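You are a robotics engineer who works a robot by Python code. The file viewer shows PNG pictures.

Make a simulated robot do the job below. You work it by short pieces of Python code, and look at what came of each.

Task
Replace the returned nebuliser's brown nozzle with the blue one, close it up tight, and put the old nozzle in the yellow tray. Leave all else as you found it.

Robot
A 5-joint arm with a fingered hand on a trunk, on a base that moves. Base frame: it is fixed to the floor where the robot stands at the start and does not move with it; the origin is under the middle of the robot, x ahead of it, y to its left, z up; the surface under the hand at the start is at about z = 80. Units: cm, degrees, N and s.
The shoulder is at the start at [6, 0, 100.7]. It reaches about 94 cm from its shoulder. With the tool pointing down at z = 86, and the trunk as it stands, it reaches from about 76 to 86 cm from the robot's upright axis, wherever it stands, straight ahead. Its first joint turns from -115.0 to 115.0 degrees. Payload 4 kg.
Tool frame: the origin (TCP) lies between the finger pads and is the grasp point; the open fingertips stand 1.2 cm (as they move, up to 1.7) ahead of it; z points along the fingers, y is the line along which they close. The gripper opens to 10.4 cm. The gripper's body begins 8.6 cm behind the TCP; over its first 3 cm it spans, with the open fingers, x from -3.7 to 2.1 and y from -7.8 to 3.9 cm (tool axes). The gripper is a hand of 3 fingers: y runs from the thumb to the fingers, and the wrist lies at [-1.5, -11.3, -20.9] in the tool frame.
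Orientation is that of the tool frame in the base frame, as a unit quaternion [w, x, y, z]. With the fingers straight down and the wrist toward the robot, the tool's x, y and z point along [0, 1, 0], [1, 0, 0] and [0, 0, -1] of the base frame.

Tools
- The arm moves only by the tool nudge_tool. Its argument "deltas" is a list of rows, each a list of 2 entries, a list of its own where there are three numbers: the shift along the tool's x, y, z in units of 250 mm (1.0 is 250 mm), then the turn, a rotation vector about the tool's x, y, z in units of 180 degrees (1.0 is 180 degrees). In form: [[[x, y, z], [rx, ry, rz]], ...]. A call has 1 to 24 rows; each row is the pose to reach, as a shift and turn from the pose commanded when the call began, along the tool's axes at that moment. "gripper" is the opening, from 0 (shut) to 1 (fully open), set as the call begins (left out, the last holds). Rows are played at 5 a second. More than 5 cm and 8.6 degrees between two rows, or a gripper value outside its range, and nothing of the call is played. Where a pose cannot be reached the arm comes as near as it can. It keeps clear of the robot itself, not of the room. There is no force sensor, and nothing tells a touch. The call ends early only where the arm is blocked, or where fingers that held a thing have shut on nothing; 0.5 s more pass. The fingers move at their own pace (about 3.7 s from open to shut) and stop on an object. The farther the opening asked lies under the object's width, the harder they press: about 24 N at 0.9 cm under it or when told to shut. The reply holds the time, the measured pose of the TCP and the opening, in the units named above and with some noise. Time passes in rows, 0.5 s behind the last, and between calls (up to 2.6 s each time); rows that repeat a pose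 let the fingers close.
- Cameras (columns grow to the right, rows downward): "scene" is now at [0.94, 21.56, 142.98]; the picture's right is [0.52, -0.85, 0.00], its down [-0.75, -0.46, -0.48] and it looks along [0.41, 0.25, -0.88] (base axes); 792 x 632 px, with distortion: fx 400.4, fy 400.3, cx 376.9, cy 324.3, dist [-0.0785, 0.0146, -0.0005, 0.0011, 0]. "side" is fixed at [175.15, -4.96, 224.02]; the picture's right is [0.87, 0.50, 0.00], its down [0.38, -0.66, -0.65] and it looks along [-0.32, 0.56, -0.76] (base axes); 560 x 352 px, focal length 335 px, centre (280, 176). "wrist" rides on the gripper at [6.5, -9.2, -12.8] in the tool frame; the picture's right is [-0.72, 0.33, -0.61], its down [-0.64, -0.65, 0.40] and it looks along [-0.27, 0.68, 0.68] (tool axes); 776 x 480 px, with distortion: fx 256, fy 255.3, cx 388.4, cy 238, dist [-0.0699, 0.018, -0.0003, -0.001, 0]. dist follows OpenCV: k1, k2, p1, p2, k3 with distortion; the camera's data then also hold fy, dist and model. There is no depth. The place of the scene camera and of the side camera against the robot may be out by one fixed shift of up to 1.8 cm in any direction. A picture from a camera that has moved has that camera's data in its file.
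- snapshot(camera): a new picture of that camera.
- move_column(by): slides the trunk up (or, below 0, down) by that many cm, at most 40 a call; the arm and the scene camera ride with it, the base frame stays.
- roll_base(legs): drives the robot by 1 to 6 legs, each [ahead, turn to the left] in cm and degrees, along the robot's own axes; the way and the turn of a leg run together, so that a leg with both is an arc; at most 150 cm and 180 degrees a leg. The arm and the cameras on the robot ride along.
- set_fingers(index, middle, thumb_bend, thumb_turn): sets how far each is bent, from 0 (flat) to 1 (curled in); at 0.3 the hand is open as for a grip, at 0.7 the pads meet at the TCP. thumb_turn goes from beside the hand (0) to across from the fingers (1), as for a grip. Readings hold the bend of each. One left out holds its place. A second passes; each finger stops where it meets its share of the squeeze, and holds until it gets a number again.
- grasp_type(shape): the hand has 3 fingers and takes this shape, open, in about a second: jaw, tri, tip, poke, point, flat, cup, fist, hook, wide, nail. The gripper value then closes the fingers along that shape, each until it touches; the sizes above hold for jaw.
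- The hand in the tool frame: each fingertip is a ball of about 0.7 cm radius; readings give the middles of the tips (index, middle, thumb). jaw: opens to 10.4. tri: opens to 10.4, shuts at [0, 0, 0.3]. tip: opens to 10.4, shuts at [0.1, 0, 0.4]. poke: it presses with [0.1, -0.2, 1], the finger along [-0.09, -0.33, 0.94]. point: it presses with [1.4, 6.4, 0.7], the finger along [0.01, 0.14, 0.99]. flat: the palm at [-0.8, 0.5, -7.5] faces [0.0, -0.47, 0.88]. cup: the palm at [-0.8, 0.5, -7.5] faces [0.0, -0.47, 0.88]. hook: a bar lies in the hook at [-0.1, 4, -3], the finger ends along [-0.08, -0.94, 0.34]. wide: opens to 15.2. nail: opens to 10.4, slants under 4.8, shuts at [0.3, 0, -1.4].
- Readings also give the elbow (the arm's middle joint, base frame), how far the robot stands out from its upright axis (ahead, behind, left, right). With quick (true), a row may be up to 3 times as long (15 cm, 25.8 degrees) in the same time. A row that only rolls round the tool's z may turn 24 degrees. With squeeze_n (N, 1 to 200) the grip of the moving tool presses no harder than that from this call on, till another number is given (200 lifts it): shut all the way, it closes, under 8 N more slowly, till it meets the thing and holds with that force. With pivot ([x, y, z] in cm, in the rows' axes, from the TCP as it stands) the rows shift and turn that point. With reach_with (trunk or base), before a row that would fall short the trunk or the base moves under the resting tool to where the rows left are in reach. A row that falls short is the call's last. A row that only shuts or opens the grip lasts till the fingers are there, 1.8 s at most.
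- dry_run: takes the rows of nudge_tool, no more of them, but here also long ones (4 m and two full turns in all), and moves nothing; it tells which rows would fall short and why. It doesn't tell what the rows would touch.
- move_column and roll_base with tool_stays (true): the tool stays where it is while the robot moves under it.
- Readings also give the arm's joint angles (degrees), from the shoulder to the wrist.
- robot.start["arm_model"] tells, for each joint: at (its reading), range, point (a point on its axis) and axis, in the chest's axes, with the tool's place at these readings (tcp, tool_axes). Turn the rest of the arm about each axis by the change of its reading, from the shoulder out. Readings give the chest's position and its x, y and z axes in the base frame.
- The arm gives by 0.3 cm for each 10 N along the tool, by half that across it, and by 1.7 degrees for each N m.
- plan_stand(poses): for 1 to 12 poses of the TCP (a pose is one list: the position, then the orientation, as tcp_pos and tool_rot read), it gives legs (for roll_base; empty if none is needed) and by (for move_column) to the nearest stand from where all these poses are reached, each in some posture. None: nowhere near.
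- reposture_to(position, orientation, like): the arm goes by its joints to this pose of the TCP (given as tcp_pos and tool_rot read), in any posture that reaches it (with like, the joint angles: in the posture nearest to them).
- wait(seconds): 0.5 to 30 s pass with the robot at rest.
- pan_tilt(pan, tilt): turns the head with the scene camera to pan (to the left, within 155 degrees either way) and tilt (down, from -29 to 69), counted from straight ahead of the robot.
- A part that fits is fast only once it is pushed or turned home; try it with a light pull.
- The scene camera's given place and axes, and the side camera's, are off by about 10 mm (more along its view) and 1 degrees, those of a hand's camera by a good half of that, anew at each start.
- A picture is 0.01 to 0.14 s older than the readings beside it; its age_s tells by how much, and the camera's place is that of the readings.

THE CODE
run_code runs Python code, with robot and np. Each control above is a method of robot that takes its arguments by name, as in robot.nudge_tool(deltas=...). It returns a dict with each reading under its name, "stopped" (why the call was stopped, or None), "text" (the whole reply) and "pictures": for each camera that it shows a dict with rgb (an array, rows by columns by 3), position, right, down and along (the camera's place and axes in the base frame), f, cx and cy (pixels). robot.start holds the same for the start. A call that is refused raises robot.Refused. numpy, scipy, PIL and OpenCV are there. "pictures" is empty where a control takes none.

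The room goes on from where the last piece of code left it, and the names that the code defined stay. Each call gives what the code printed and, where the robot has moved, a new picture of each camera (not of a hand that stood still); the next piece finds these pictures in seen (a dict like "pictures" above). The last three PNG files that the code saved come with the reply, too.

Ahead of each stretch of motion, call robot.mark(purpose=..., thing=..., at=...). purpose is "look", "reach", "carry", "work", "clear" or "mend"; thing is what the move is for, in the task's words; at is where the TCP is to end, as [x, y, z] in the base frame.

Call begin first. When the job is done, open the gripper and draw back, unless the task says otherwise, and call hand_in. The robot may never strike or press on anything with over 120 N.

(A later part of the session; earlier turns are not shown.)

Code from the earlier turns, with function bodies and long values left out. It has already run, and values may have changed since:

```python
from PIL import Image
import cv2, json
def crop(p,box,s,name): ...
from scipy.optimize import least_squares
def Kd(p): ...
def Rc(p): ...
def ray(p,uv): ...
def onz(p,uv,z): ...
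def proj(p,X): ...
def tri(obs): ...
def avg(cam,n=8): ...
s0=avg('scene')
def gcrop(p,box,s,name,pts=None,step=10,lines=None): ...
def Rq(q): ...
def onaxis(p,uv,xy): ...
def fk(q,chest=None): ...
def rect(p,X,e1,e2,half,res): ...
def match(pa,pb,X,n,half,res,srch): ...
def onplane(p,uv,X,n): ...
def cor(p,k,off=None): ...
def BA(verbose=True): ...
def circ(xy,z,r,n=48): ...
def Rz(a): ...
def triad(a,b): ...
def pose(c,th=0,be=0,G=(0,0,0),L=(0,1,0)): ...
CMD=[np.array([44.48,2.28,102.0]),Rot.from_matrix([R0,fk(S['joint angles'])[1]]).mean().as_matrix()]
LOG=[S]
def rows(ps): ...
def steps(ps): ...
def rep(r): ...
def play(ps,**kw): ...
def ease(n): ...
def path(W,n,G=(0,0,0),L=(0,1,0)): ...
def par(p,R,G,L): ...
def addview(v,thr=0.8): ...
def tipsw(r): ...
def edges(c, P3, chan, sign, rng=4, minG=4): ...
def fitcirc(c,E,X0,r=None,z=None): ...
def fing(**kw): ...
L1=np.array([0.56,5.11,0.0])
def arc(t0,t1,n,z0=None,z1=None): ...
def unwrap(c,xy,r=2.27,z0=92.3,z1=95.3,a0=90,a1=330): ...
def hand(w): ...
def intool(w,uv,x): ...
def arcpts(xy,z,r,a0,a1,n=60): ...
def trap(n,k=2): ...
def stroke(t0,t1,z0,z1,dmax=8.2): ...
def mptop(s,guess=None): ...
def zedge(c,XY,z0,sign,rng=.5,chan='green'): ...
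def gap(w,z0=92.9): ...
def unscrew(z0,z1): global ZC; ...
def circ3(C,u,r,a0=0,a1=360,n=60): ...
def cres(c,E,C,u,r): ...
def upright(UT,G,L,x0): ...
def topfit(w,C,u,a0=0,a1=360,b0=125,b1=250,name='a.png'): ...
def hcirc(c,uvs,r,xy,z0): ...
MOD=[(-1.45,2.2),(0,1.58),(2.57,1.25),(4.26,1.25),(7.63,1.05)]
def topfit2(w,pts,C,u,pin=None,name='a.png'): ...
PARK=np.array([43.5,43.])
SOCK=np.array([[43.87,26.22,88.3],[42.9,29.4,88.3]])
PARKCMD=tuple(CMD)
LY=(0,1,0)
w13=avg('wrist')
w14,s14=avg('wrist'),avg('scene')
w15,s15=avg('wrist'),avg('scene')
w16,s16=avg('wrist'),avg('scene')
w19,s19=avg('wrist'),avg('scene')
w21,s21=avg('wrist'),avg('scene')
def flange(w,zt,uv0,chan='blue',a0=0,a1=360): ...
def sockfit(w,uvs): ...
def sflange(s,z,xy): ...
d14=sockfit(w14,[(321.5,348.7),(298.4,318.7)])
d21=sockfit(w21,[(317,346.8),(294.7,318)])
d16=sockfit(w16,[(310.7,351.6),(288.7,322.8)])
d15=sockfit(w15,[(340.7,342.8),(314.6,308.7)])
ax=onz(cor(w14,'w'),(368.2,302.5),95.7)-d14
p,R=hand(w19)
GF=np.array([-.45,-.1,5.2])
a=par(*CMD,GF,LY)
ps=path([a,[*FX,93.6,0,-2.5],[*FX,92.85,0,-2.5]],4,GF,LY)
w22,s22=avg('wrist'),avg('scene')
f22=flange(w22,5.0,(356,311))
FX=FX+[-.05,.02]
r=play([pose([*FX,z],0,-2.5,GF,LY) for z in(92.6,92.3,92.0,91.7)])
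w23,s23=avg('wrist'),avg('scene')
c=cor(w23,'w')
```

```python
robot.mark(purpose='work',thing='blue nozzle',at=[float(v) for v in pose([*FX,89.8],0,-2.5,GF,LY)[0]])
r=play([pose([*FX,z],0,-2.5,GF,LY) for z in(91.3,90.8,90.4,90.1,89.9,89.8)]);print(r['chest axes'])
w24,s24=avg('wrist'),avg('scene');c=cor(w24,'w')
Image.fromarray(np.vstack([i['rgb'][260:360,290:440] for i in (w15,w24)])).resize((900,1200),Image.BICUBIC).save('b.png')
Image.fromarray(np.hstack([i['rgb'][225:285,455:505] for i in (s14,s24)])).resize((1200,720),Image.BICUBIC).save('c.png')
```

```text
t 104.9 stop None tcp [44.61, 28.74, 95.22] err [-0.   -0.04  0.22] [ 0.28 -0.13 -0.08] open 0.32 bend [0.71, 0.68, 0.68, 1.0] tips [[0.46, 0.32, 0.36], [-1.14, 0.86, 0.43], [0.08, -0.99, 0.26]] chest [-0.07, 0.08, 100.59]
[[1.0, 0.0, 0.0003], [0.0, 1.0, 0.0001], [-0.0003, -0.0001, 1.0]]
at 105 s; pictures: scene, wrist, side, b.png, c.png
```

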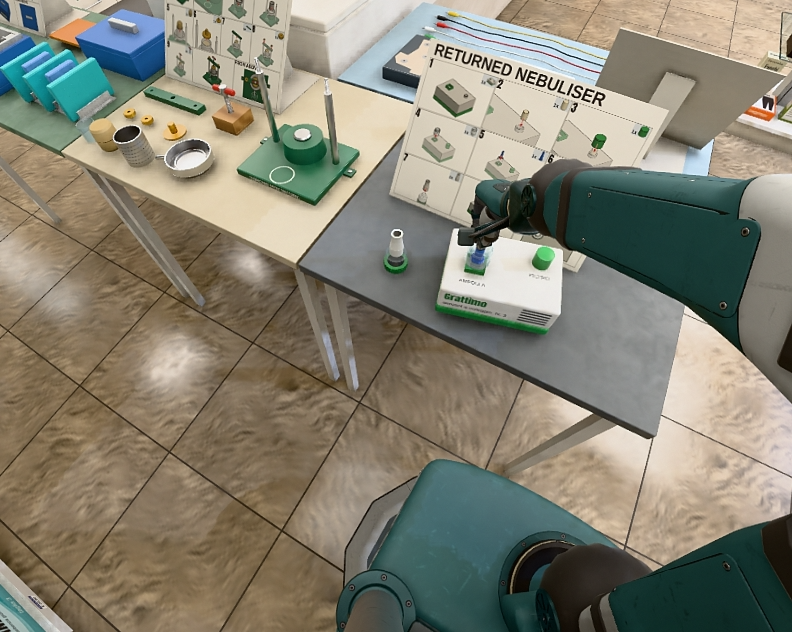

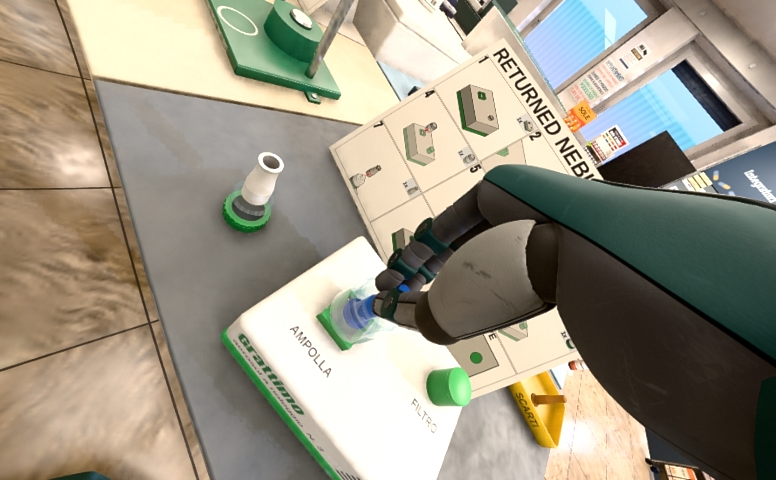

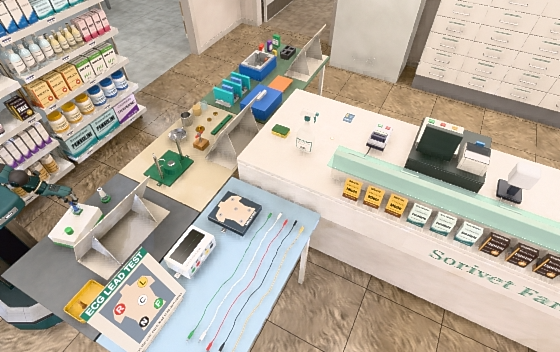

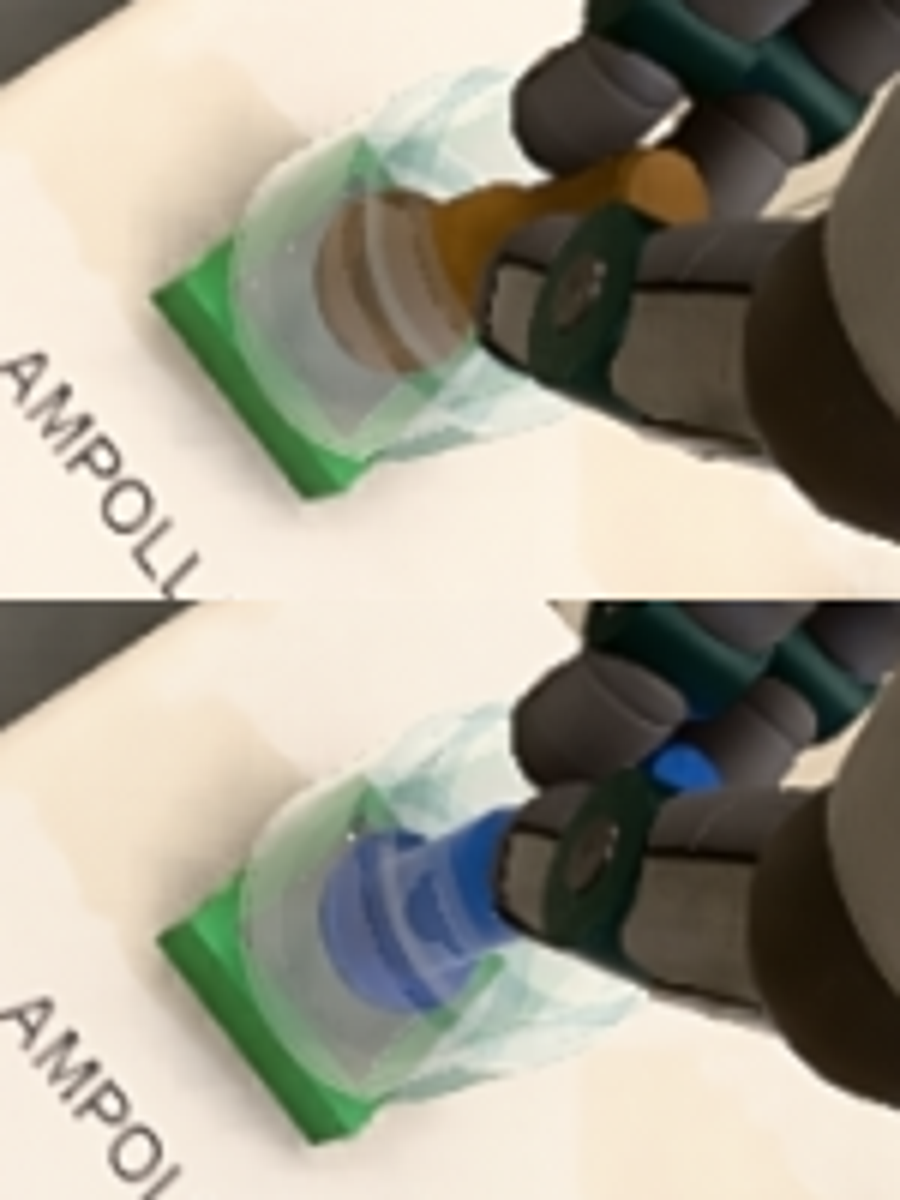

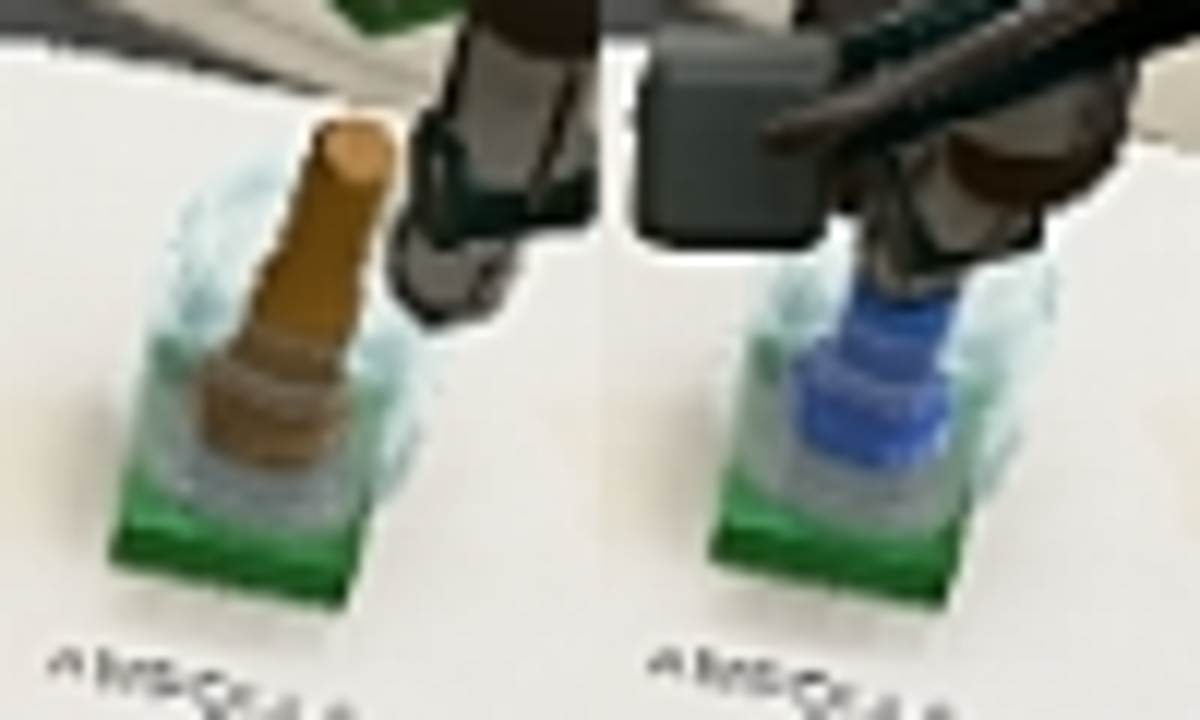

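```python
r=play([pose([*FX,89.62],0,-2.5,GF,LY)]);print(r['chest axes'])
w25=avg('wrist')
r=play([pose([*FX,z],0,-2.5,GF,LY) for z in(89.95,90.25)]);print(r['chest axes'])
w26,s26=avg('wrist'),avg('scene')
def shift(a,b,box,g=(0,0)):
    f=lambda i:cv2.GaussianBlur(i['rgb'][...,0].astype(np.float32),(0,0),.7)
    T=f(a)[box[1]:box[3],box[0]:box[2]];M=np.array([[1,0,box[0]+g[0]],[0,1,box[1]+g[1]]],np.float32)
    cc,M=cv2.findTransformECC(T,f(b),M,cv2.MOTION_TRANSLATION,(3,100,1e-6),None,1);return M[:,2]-box[:2]
for w in(w25,w26): print('socket',shift(w24,w,(310,310,352,356)),'flange',shift(w24,w,(340,304,348,324)),'stem',shift(w24,w,(362,292,371,304)))
Image.fromarray(np.vstack([i['rgb'][275:355,300:430] for i in (w24,w25,w26)])).resize((780,1440),Image.BICUBIC).save('b.png')
```

```text
t 105.6 stop None tcp [44.6, 28.85, 95.17] err [-0.01  0.07  0.35] [ 0.17 -0.33 -0.08] open 0.34 bend [0.71, 0.68, 0.68, 1.0] tips [[0.46, 0.32, 0.36], [-1.14, 0.86, 0.43], [-0.02, -0.96, 0.16]] chest [-0.09, 0.07, 100.59]
[[1.0, 0.0, 0.0006], [0.0, 1.0, 0.0001], [-0.0006, -0.0001, 1.0]]
t 106.4 stop None tcp [44.53, 28.91, 95.44] err [-0.08  0.13 -0.01] [ 0.13  0.08 -0.18] open 0.34 bend [0.71, 0.68, 0.68, 1.0] tips [[0.46, 0.32, 0.36], [-1.12, 1.01, 0.38], [-0.02, -0.96, 0.16]] chest [-0.03, 0.1, 100.58]
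[[1.0, 0.0, 0.0], [0.0, 1.0, -0.0002], [0.0, 0.0002, 1.0]]
socket [ 0.13 -0.07] flange [ 0.15 -0.21] stem [ 0.28 -0.22]
socket [-0.41 -0.12] flange [-0.29  0.1 ] stem [-0.66  0.36]
at 106 s; pictures: scene, wrist, side, b.png
```

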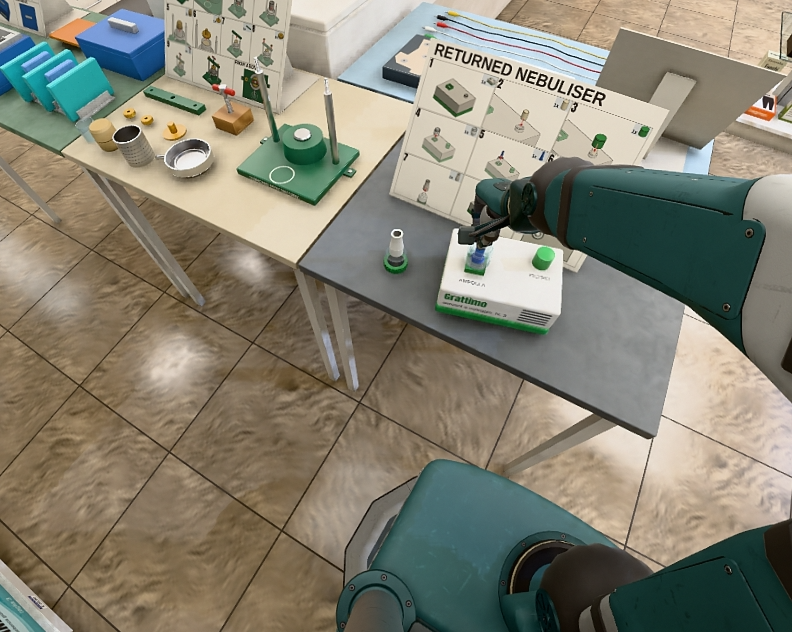

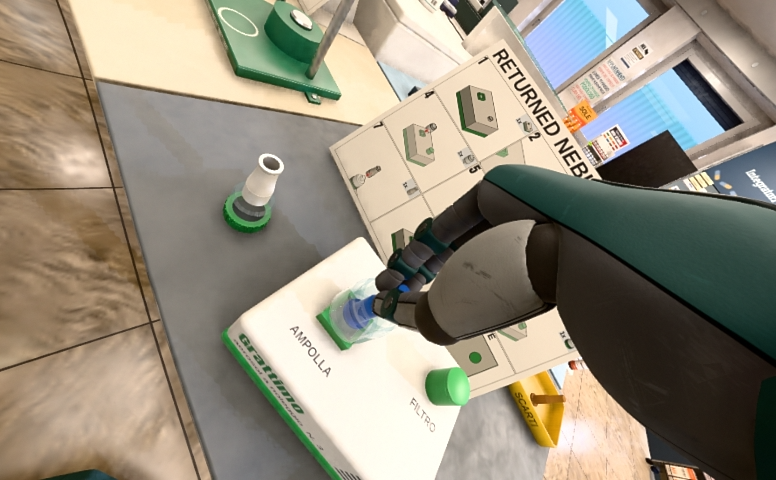

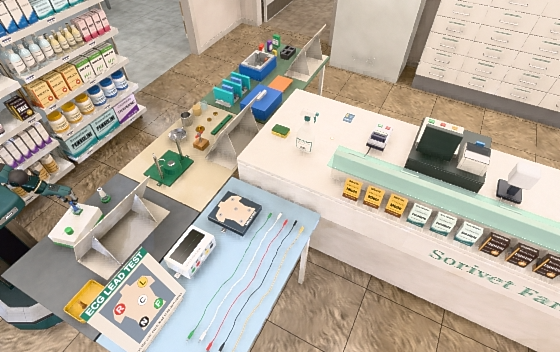

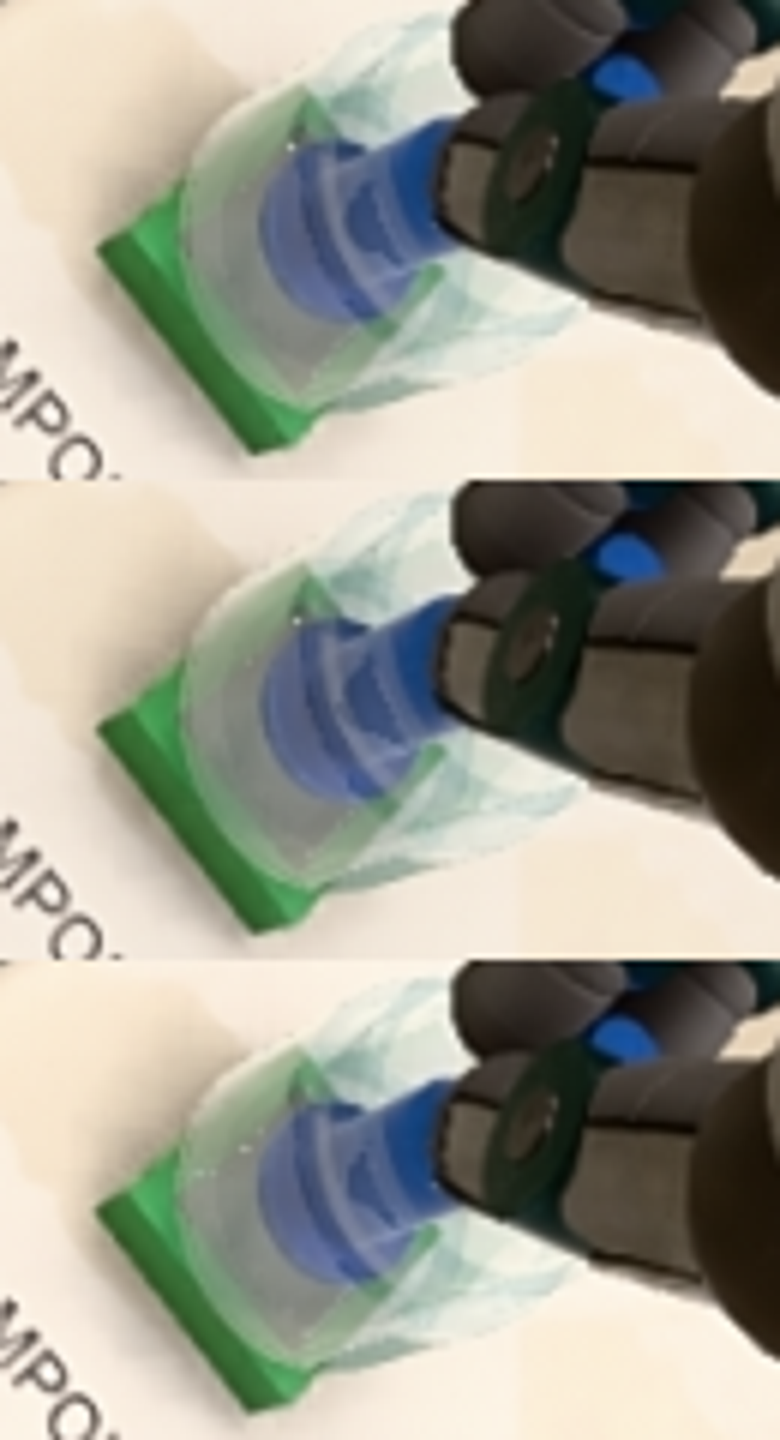

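```python
r=play([pose([*FX,90.48],0,-2.5,GF,LY)]);print(r['chest axes'])
w27,s27=avg('wrist'),avg('scene')
for w in(w26,w27): print('socket',shift(w24,w,(310,310,338,356)),'flange',shift(w24,w,(340,304,348,324)),'stem',shift(w24,w,(362,292,371,304)))
Image.fromarray(np.vstack([i['rgb'][275:355,300:430] for i in (w26,w27)])).resize((1040,1280),Image.BICUBIC).save('b.png')
```

```text
t 107.0 stop None tcp [44.46, 28.84, 95.7] err [-0.15  0.06  0.02] [ 0.13  0.08 -0.18] open 0.34 bend [0.71, 0.68, 0.68, 1.0] tips [[0.46, 0.32, 0.36], [-1.12, 1.01, 0.38], [-0.02, -0.96, 0.16]] chest [-0.03, 0.1, 100.58]
[[1.0, 0.0, -0.0001], [0.0, 1.0, -0.0002], [0.0001, 0.0002, 1.0]]
socket [-0.36 -0.01] flange [-0.29  0.1 ] stem [-0.66  0.36]
socket [-2.22  0.3 ] flange [-0.53 -0.47] stem [-1.59  0.68]
at 107 s; pictures: scene, wrist, side, b.png
```

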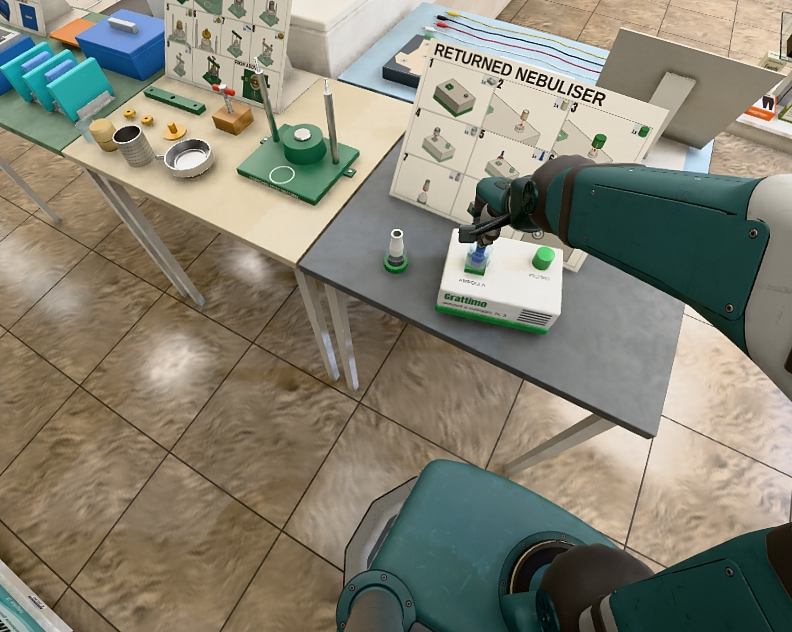

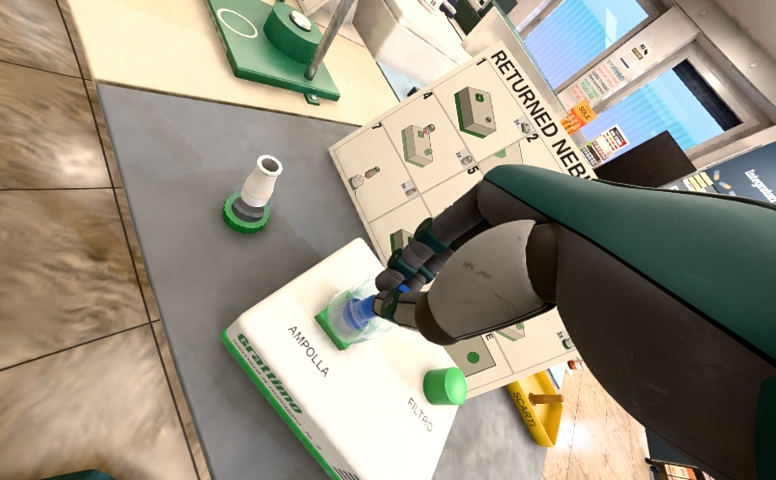

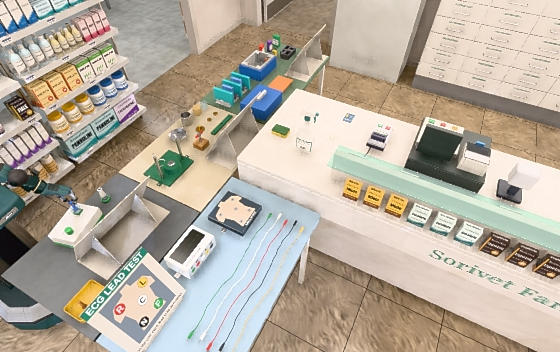

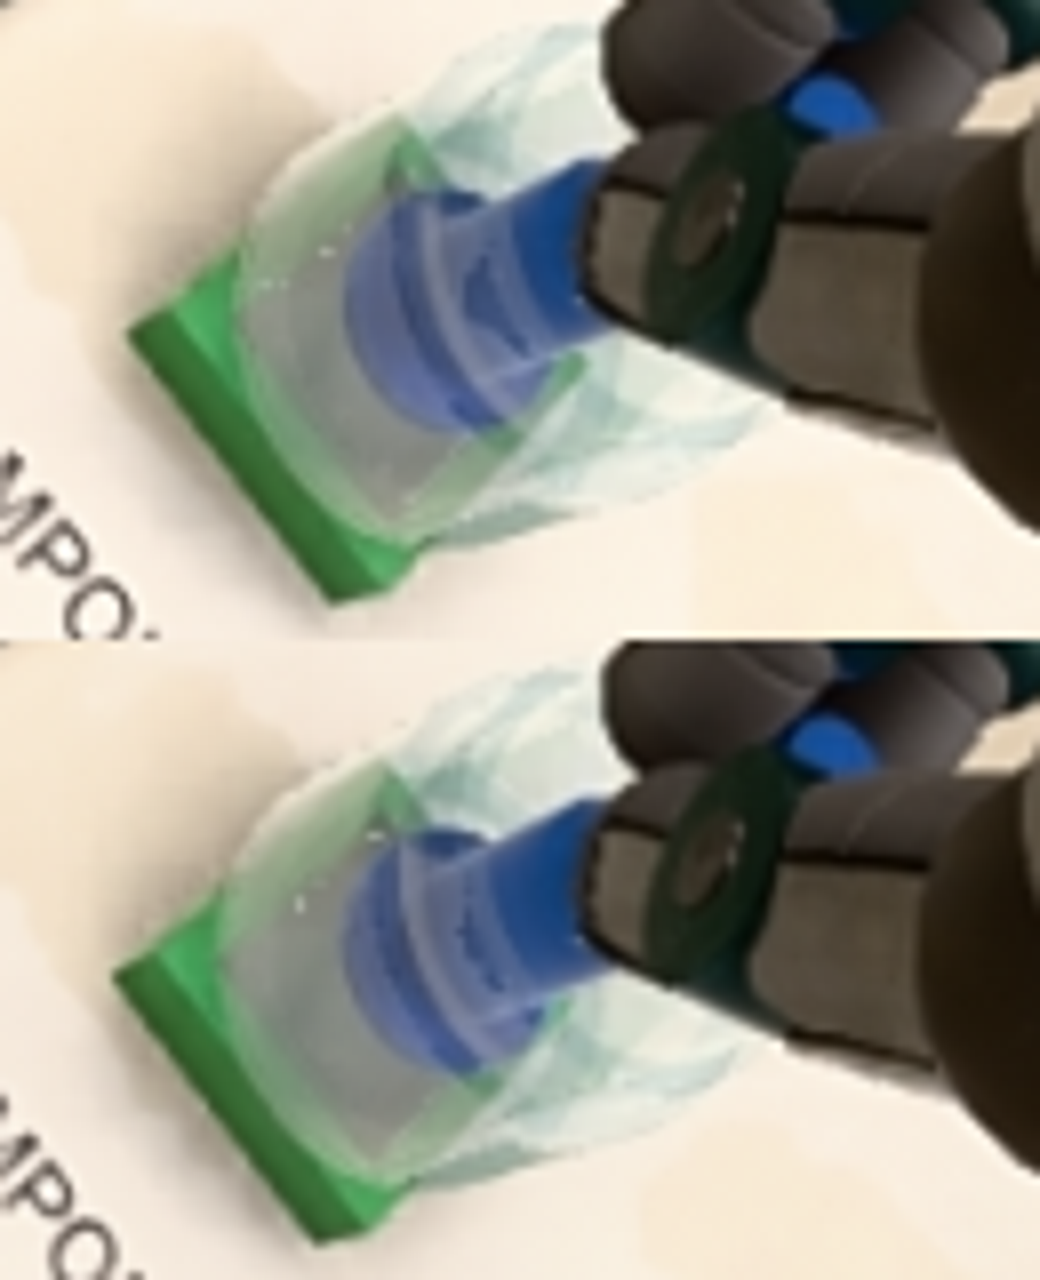

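```python
c=cor(w24,'w');print('px/cm',proj(c,SOCK.mean(0)-[0,0,1])-proj(c,SOCK.mean(0)))
def probe(n):
    w=avg('wrist');print(n,LOG[-1]['chest axes'][2],'socket',shift(w24,w,(310,310,338,356)),'flange',shift(w24,w,(340,306,346,320)));return w
r=play([pose([*FX,z],0,-2.5,GF,LY) for z in(91.0,91.9,92.6,92.9,92.8,92.4,91.9,91.3,90.8,90.45,90.3)]);wa=probe('in')
r=play([pose([*FX,z],0,-2.5,GF,LY) for z in(90.0,89.7,89.55)]);wb=probe('press')
r=play([pose([*FX,z],0,-2.5,GF,LY) for z in(89.9,90.15,90.28)]);wc=probe('pull')
Image.fromarray(np.vstack([i['rgb'][275:355,300:430] for i in (wa,wb,wc)])).resize((780,1440),Image.BICUBIC).save('b.png')
```

```text
px/cm [[-5.88  2.25]]
t 109.3 stop None tcp [44.56, 28.71, 95.48] err [-0.05 -0.07 -0.02] [ 0.13  0.08 -0.18] open 0.28 bend [0.71, 0.68, 0.68, 1.0] tips [[0.46, 0.32, 0.36], [-1.12, 1.01, 0.38], [-0.05, -0.96, 0.33]] chest [-0.03, 0.1, 100.58]
in [0.0001, 0.0002, 1.0] socket [-1.7  -0.02] flange [-0.29 -0.3 ]
t 110.2 stop None tcp [44.71, 28.82, 95.19] err [0.1  0.04 0.44] [ 0.38 -0.18 -0.18] open 0.29 bend [0.71, 0.68, 0.68, 1.0] tips [[0.51, 0.22, 0.21], [-1.08, 0.85, 0.4], [-0.05, -0.96, 0.33]] chest [-0.09, 0.03, 100.68]
press [-0.0008, -0.0003, 1.0] socket [0.69 0.68] flange [0.39 0.82]
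t 111.0 stop None tcp [44.6, 28.71, 95.57] err [-0.01 -0.07  0.09] [ 0.18 -0.08 -0.08] open 0.27 bend [0.71, 0.68, 0.68, 1.0] tips [[0.52, 0.32, 0.36], [-1.09, 1.03, 0.36], [-0.05, -0.96, 0.33]] chest [0.07, 0.04, 100.64]
pull [0.0, 0.0001, 1.0] socket [-0.5 -0.6] flange [-0.21 -0.14]
at 111 s; pictures: scene, wrist, side, b.png
```

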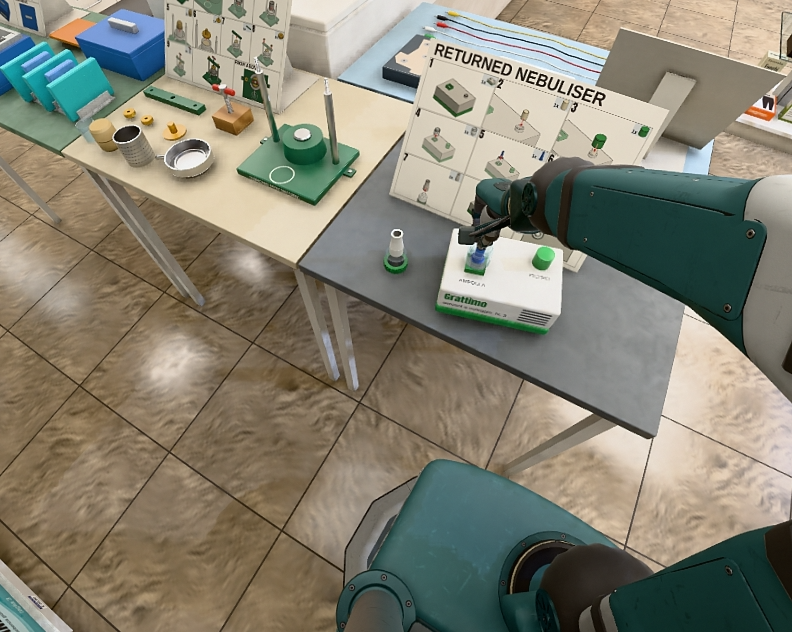

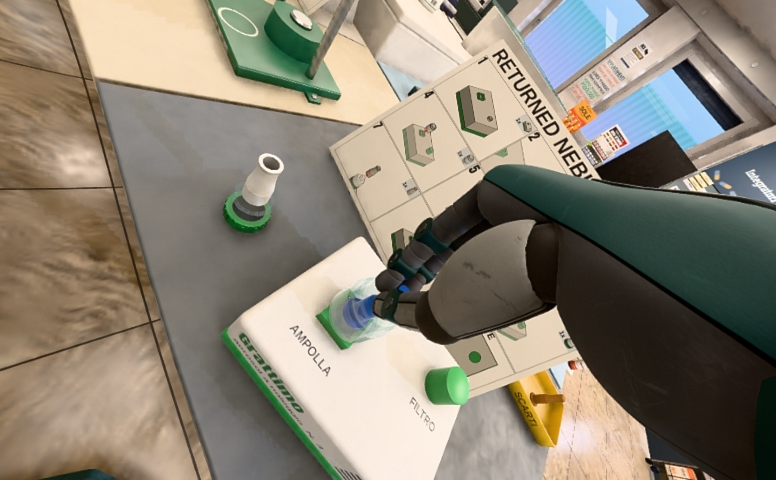

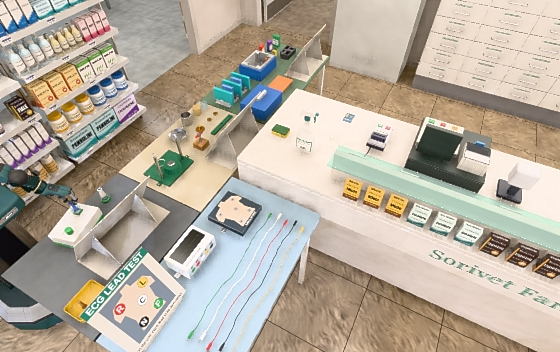

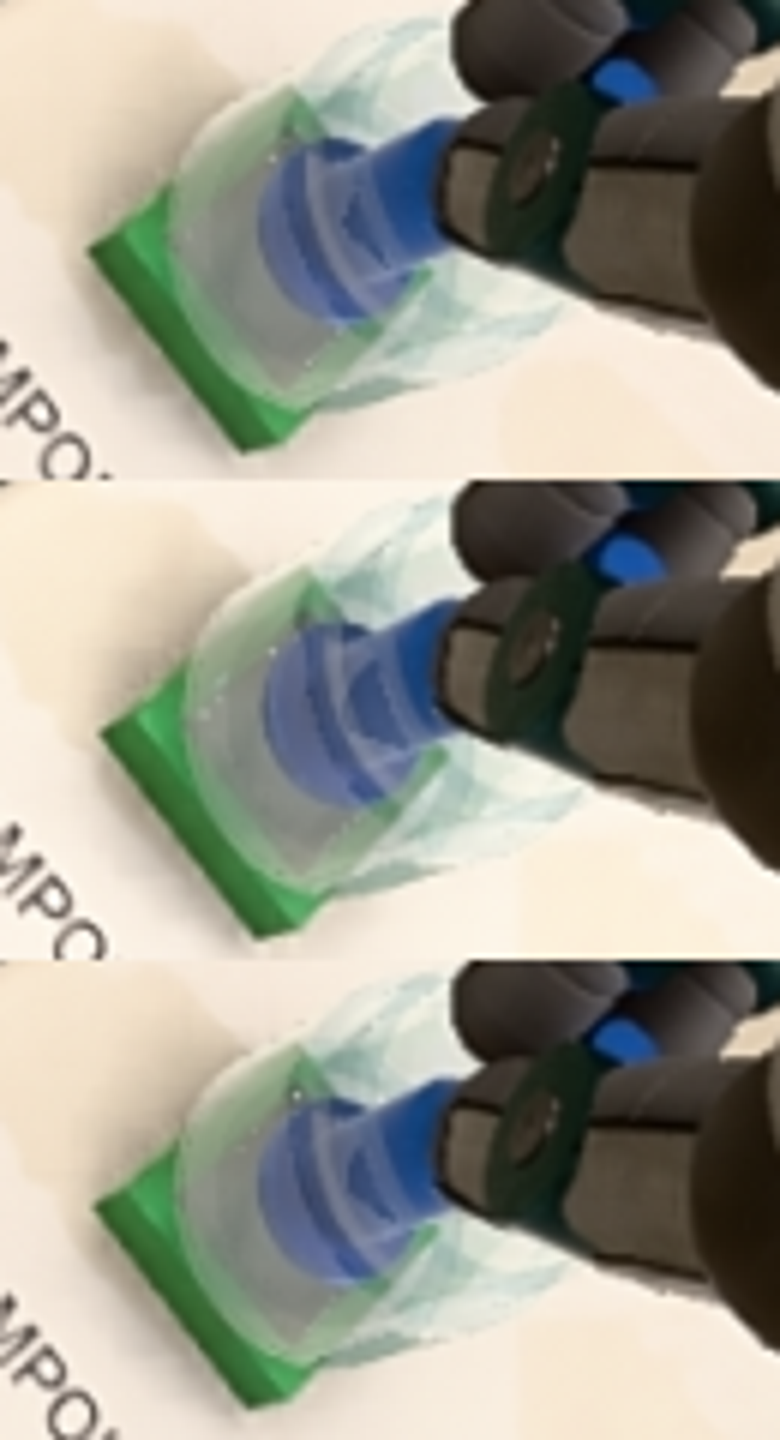

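```python
p,R=hand(w13);c=cor(w13,'w')
E=edges(c,arcpts(PARK,81.55,1.58,110,330),'green',1,3,8);x,e=fitcirc(c,E,[*PARK,0],z=81.55);print(x,e)
PK=(PARKCMD[0]+PARKCMD[1]@R.T@(np.r_[x[:2],81.55]-p));print(PK)
robot.mark(purpose='clear',thing='blue nozzle',at=[float(v) for v in CMD[0]+[0,0,3.5]])
play([pose([*FX,90.05],0,-2.5,GF,LY)])
r=play([tuple(CMD)],gripper=0.3);assert r['opening']>2.5
w28,s28=avg('wrist'),avg('scene')
G4=np.array([-0.17,0.03,0.42]);T4,B4=18,-1.5
a=par(*CMD,G4,L1)
W=[a,a+[0,0,2.8,0,0],[44.2,37,97.5,13,B4],[*PK[:2],91.5,T4,B4],[*PK[:2],87,T4,B4],[*PK[:2],PK[2]+.95,T4,B4]]
ps=path(W,16,G4,L1);print(steps(ps))
robot.mark(purpose='reach',thing="nebuliser's top",at=[float(v) for v in ps[-1][0]])
Image.fromarray(w28['rgb'][260:360,290:440]).resize((900,600),Image.BICUBIC).save('a.png')
c=cor(w28,'w');gcrop(w28,(290,250,440,360),7,'a.png',lines=[proj(c,circ([45,28.28],*p)) for p in [(95.7,.6),(90.35,1.15)]],pts=proj(c,SOCK))
```

```text
[43.42 42.87  1.6 ] 0.005561574372538236
[43.56 43.01 81.73]
t 111.5 stop None tcp [44.49, 28.73, 95.16] err [-0.12 -0.05 -0.09] [ 0.18 -0.08 -0.08] open 0.27 bend [0.71, 0.68, 0.68, 1.0] tips [[0.52, 0.32, 0.36], [-1.09, 1.03, 0.36], [-0.05, -0.96, 0.33]] chest [0.08, 0.05, 100.64]
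t 112.7 stop None tcp [44.48, 28.73, 95.16] err [-0.13 -0.05 -0.09] [ 0.18 -0.08 -0.08] open 3.18 bend [0.58, 0.58, 0.58, 1.0] tips [[0.52, 2.34, 0.36], [-1.12, 2.35, 0.38], [-0.02, -2.44, 0.24]] chest [0.07, 0.04, 100.64]
(np.float64(3.259119680208468), np.float64(5.9332571051589085))
at 113 s; pictures: scene, wrist, side, a.png
```

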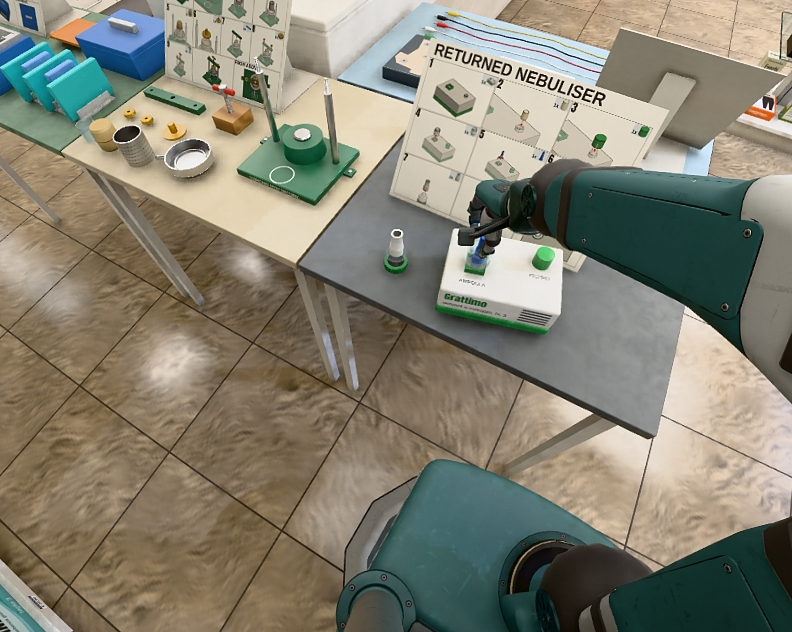

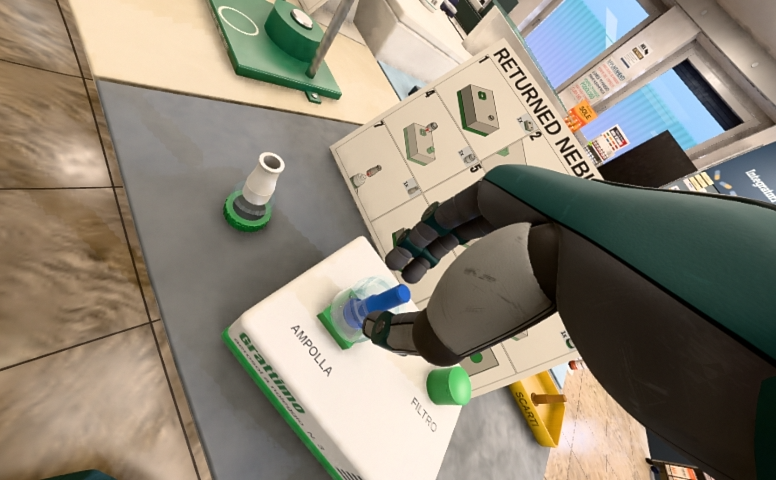

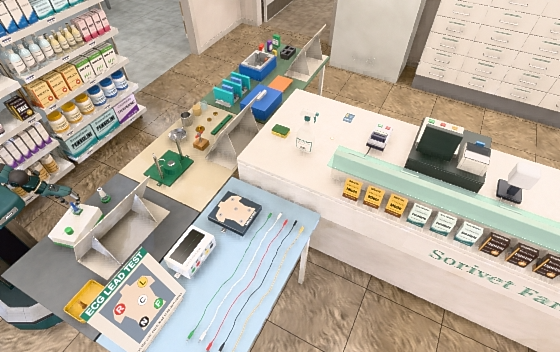

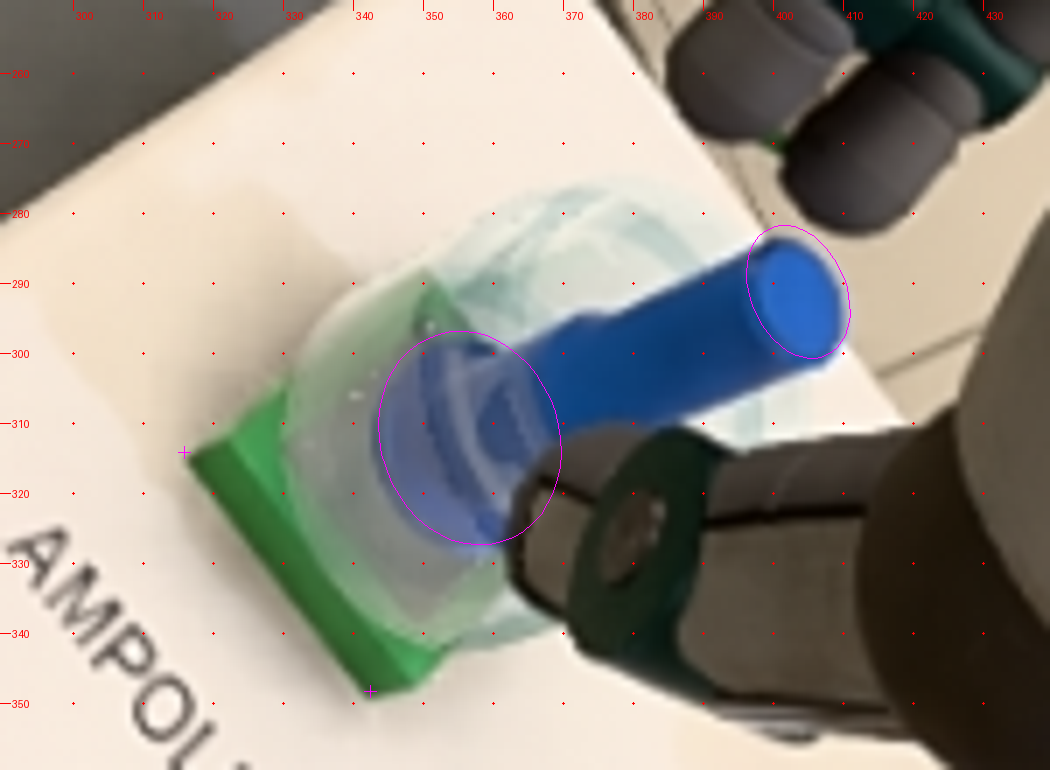

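```python
W[-1][2]=82.58
ps=path(W,16,G4,L1)
robot.mark(purpose='reach',thing="nebuliser's top",at=[float(v) for v in ps[-1][0]])
r=play(ps,gripper=0.62,squeeze_n=12)
w29,s29=avg('wrist'),avg('scene');p,R=hand(w29);c=cor(w29,'w')
E=edges(c,arcpts([43.42,42.87],81.55,1.6,110,330),'green',1,3,8);x,e=fitcirc(c,E,[*PARK,0],z=81.55);print(x,e,'in tool',R.T@(np.r_[x[:2],82.5]-p))
gcrop(w29,(320,225,490,345),7,'b.png',lines=[proj(c,circ(x[:2],81.55+h,r_)) for h,r_ in MOD])
```

```text
t 116.2 stop None tcp [43.16, 43.08, 82.79] err [-0.17 -0.   -0.17] [ 0.09 -0.06  0.08] open 6.34 bend [0.45, 0.45, 0.47, 1.0] tips [[0.5, 3.9, 0.43], [-1.08, 3.9, 0.39], [-0.04, -4.02, 0.29]] chest [0.08, 0.05, 100.64]
[43.63 42.94  1.64] 0.006696128070390328 in tool [-0.31  0.1   0.48]
at 116 s; pictures: scene, wrist, side, b.png
```

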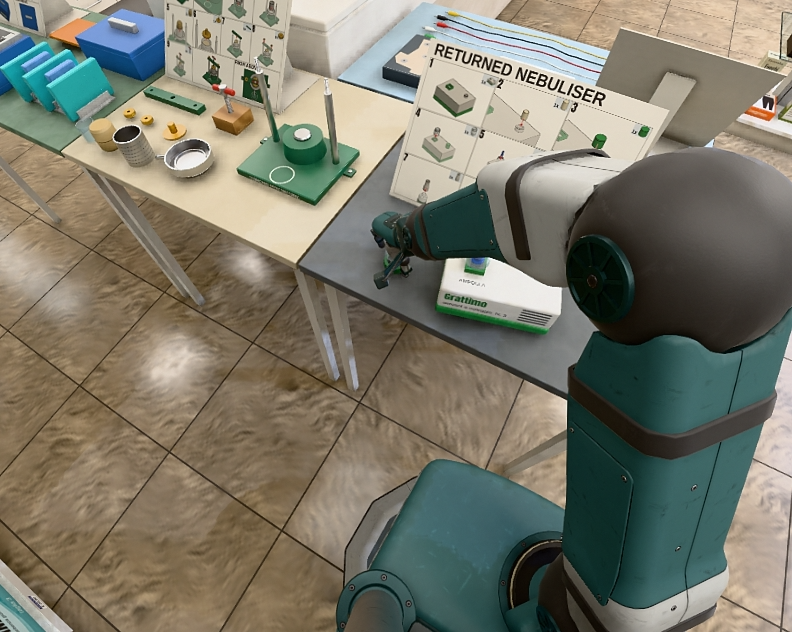

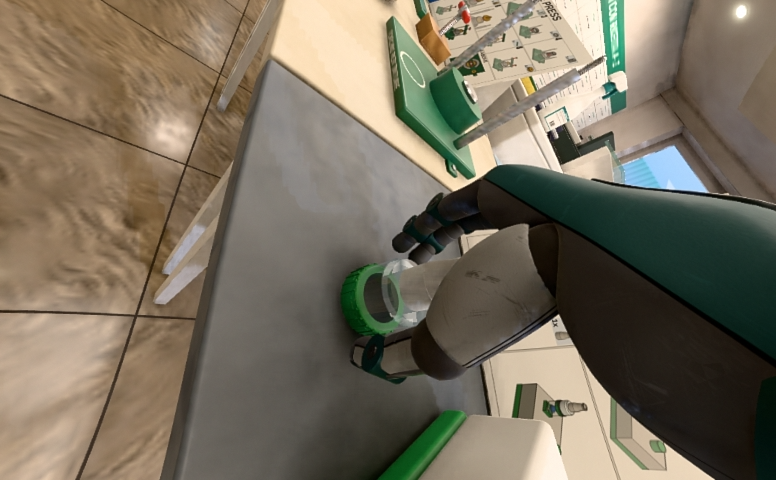

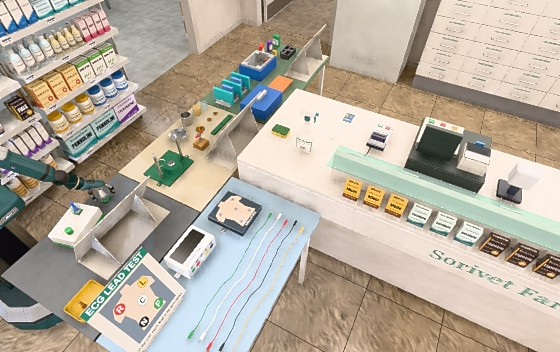

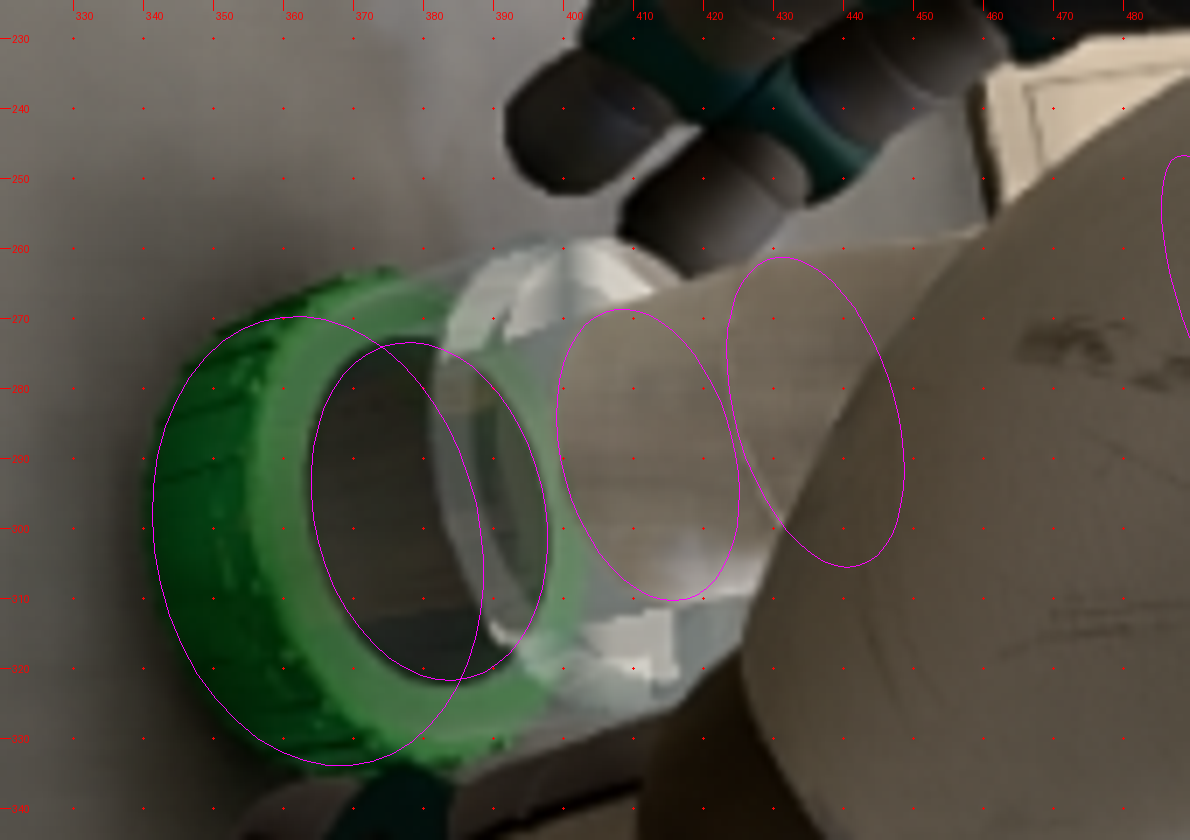

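```python
r=play([tuple(CMD)],gripper=0.2);print(r['chest axes'])
w30=avg('wrist')
Image.fromarray(np.vstack([i['rgb'][230:345,320:490] for i in (w29,w30)])).resize((1020,1380),Image.BICUBIC).save('b.png')
```

```text
t 117.5 stop None tcp [43.16, 43.08, 82.82] err [-0.17 -0.   -0.14] [ 0.09 -0.06  0.08] open 3.52 bend [0.57, 0.57, 0.55, 1.0] tips [[0.57, 2.31, 0.42], [-1.11, 2.41, 0.45], [-0.03, -2.67, 0.3]] chest [0.07, 0.05, 100.64]
[[1.0, 0.0, 0.0], [0.0, 1.0, -0.0002], [0.0, 0.0002, 1.0]]
at 118 s; pictures: scene, wrist, side, b.png
```

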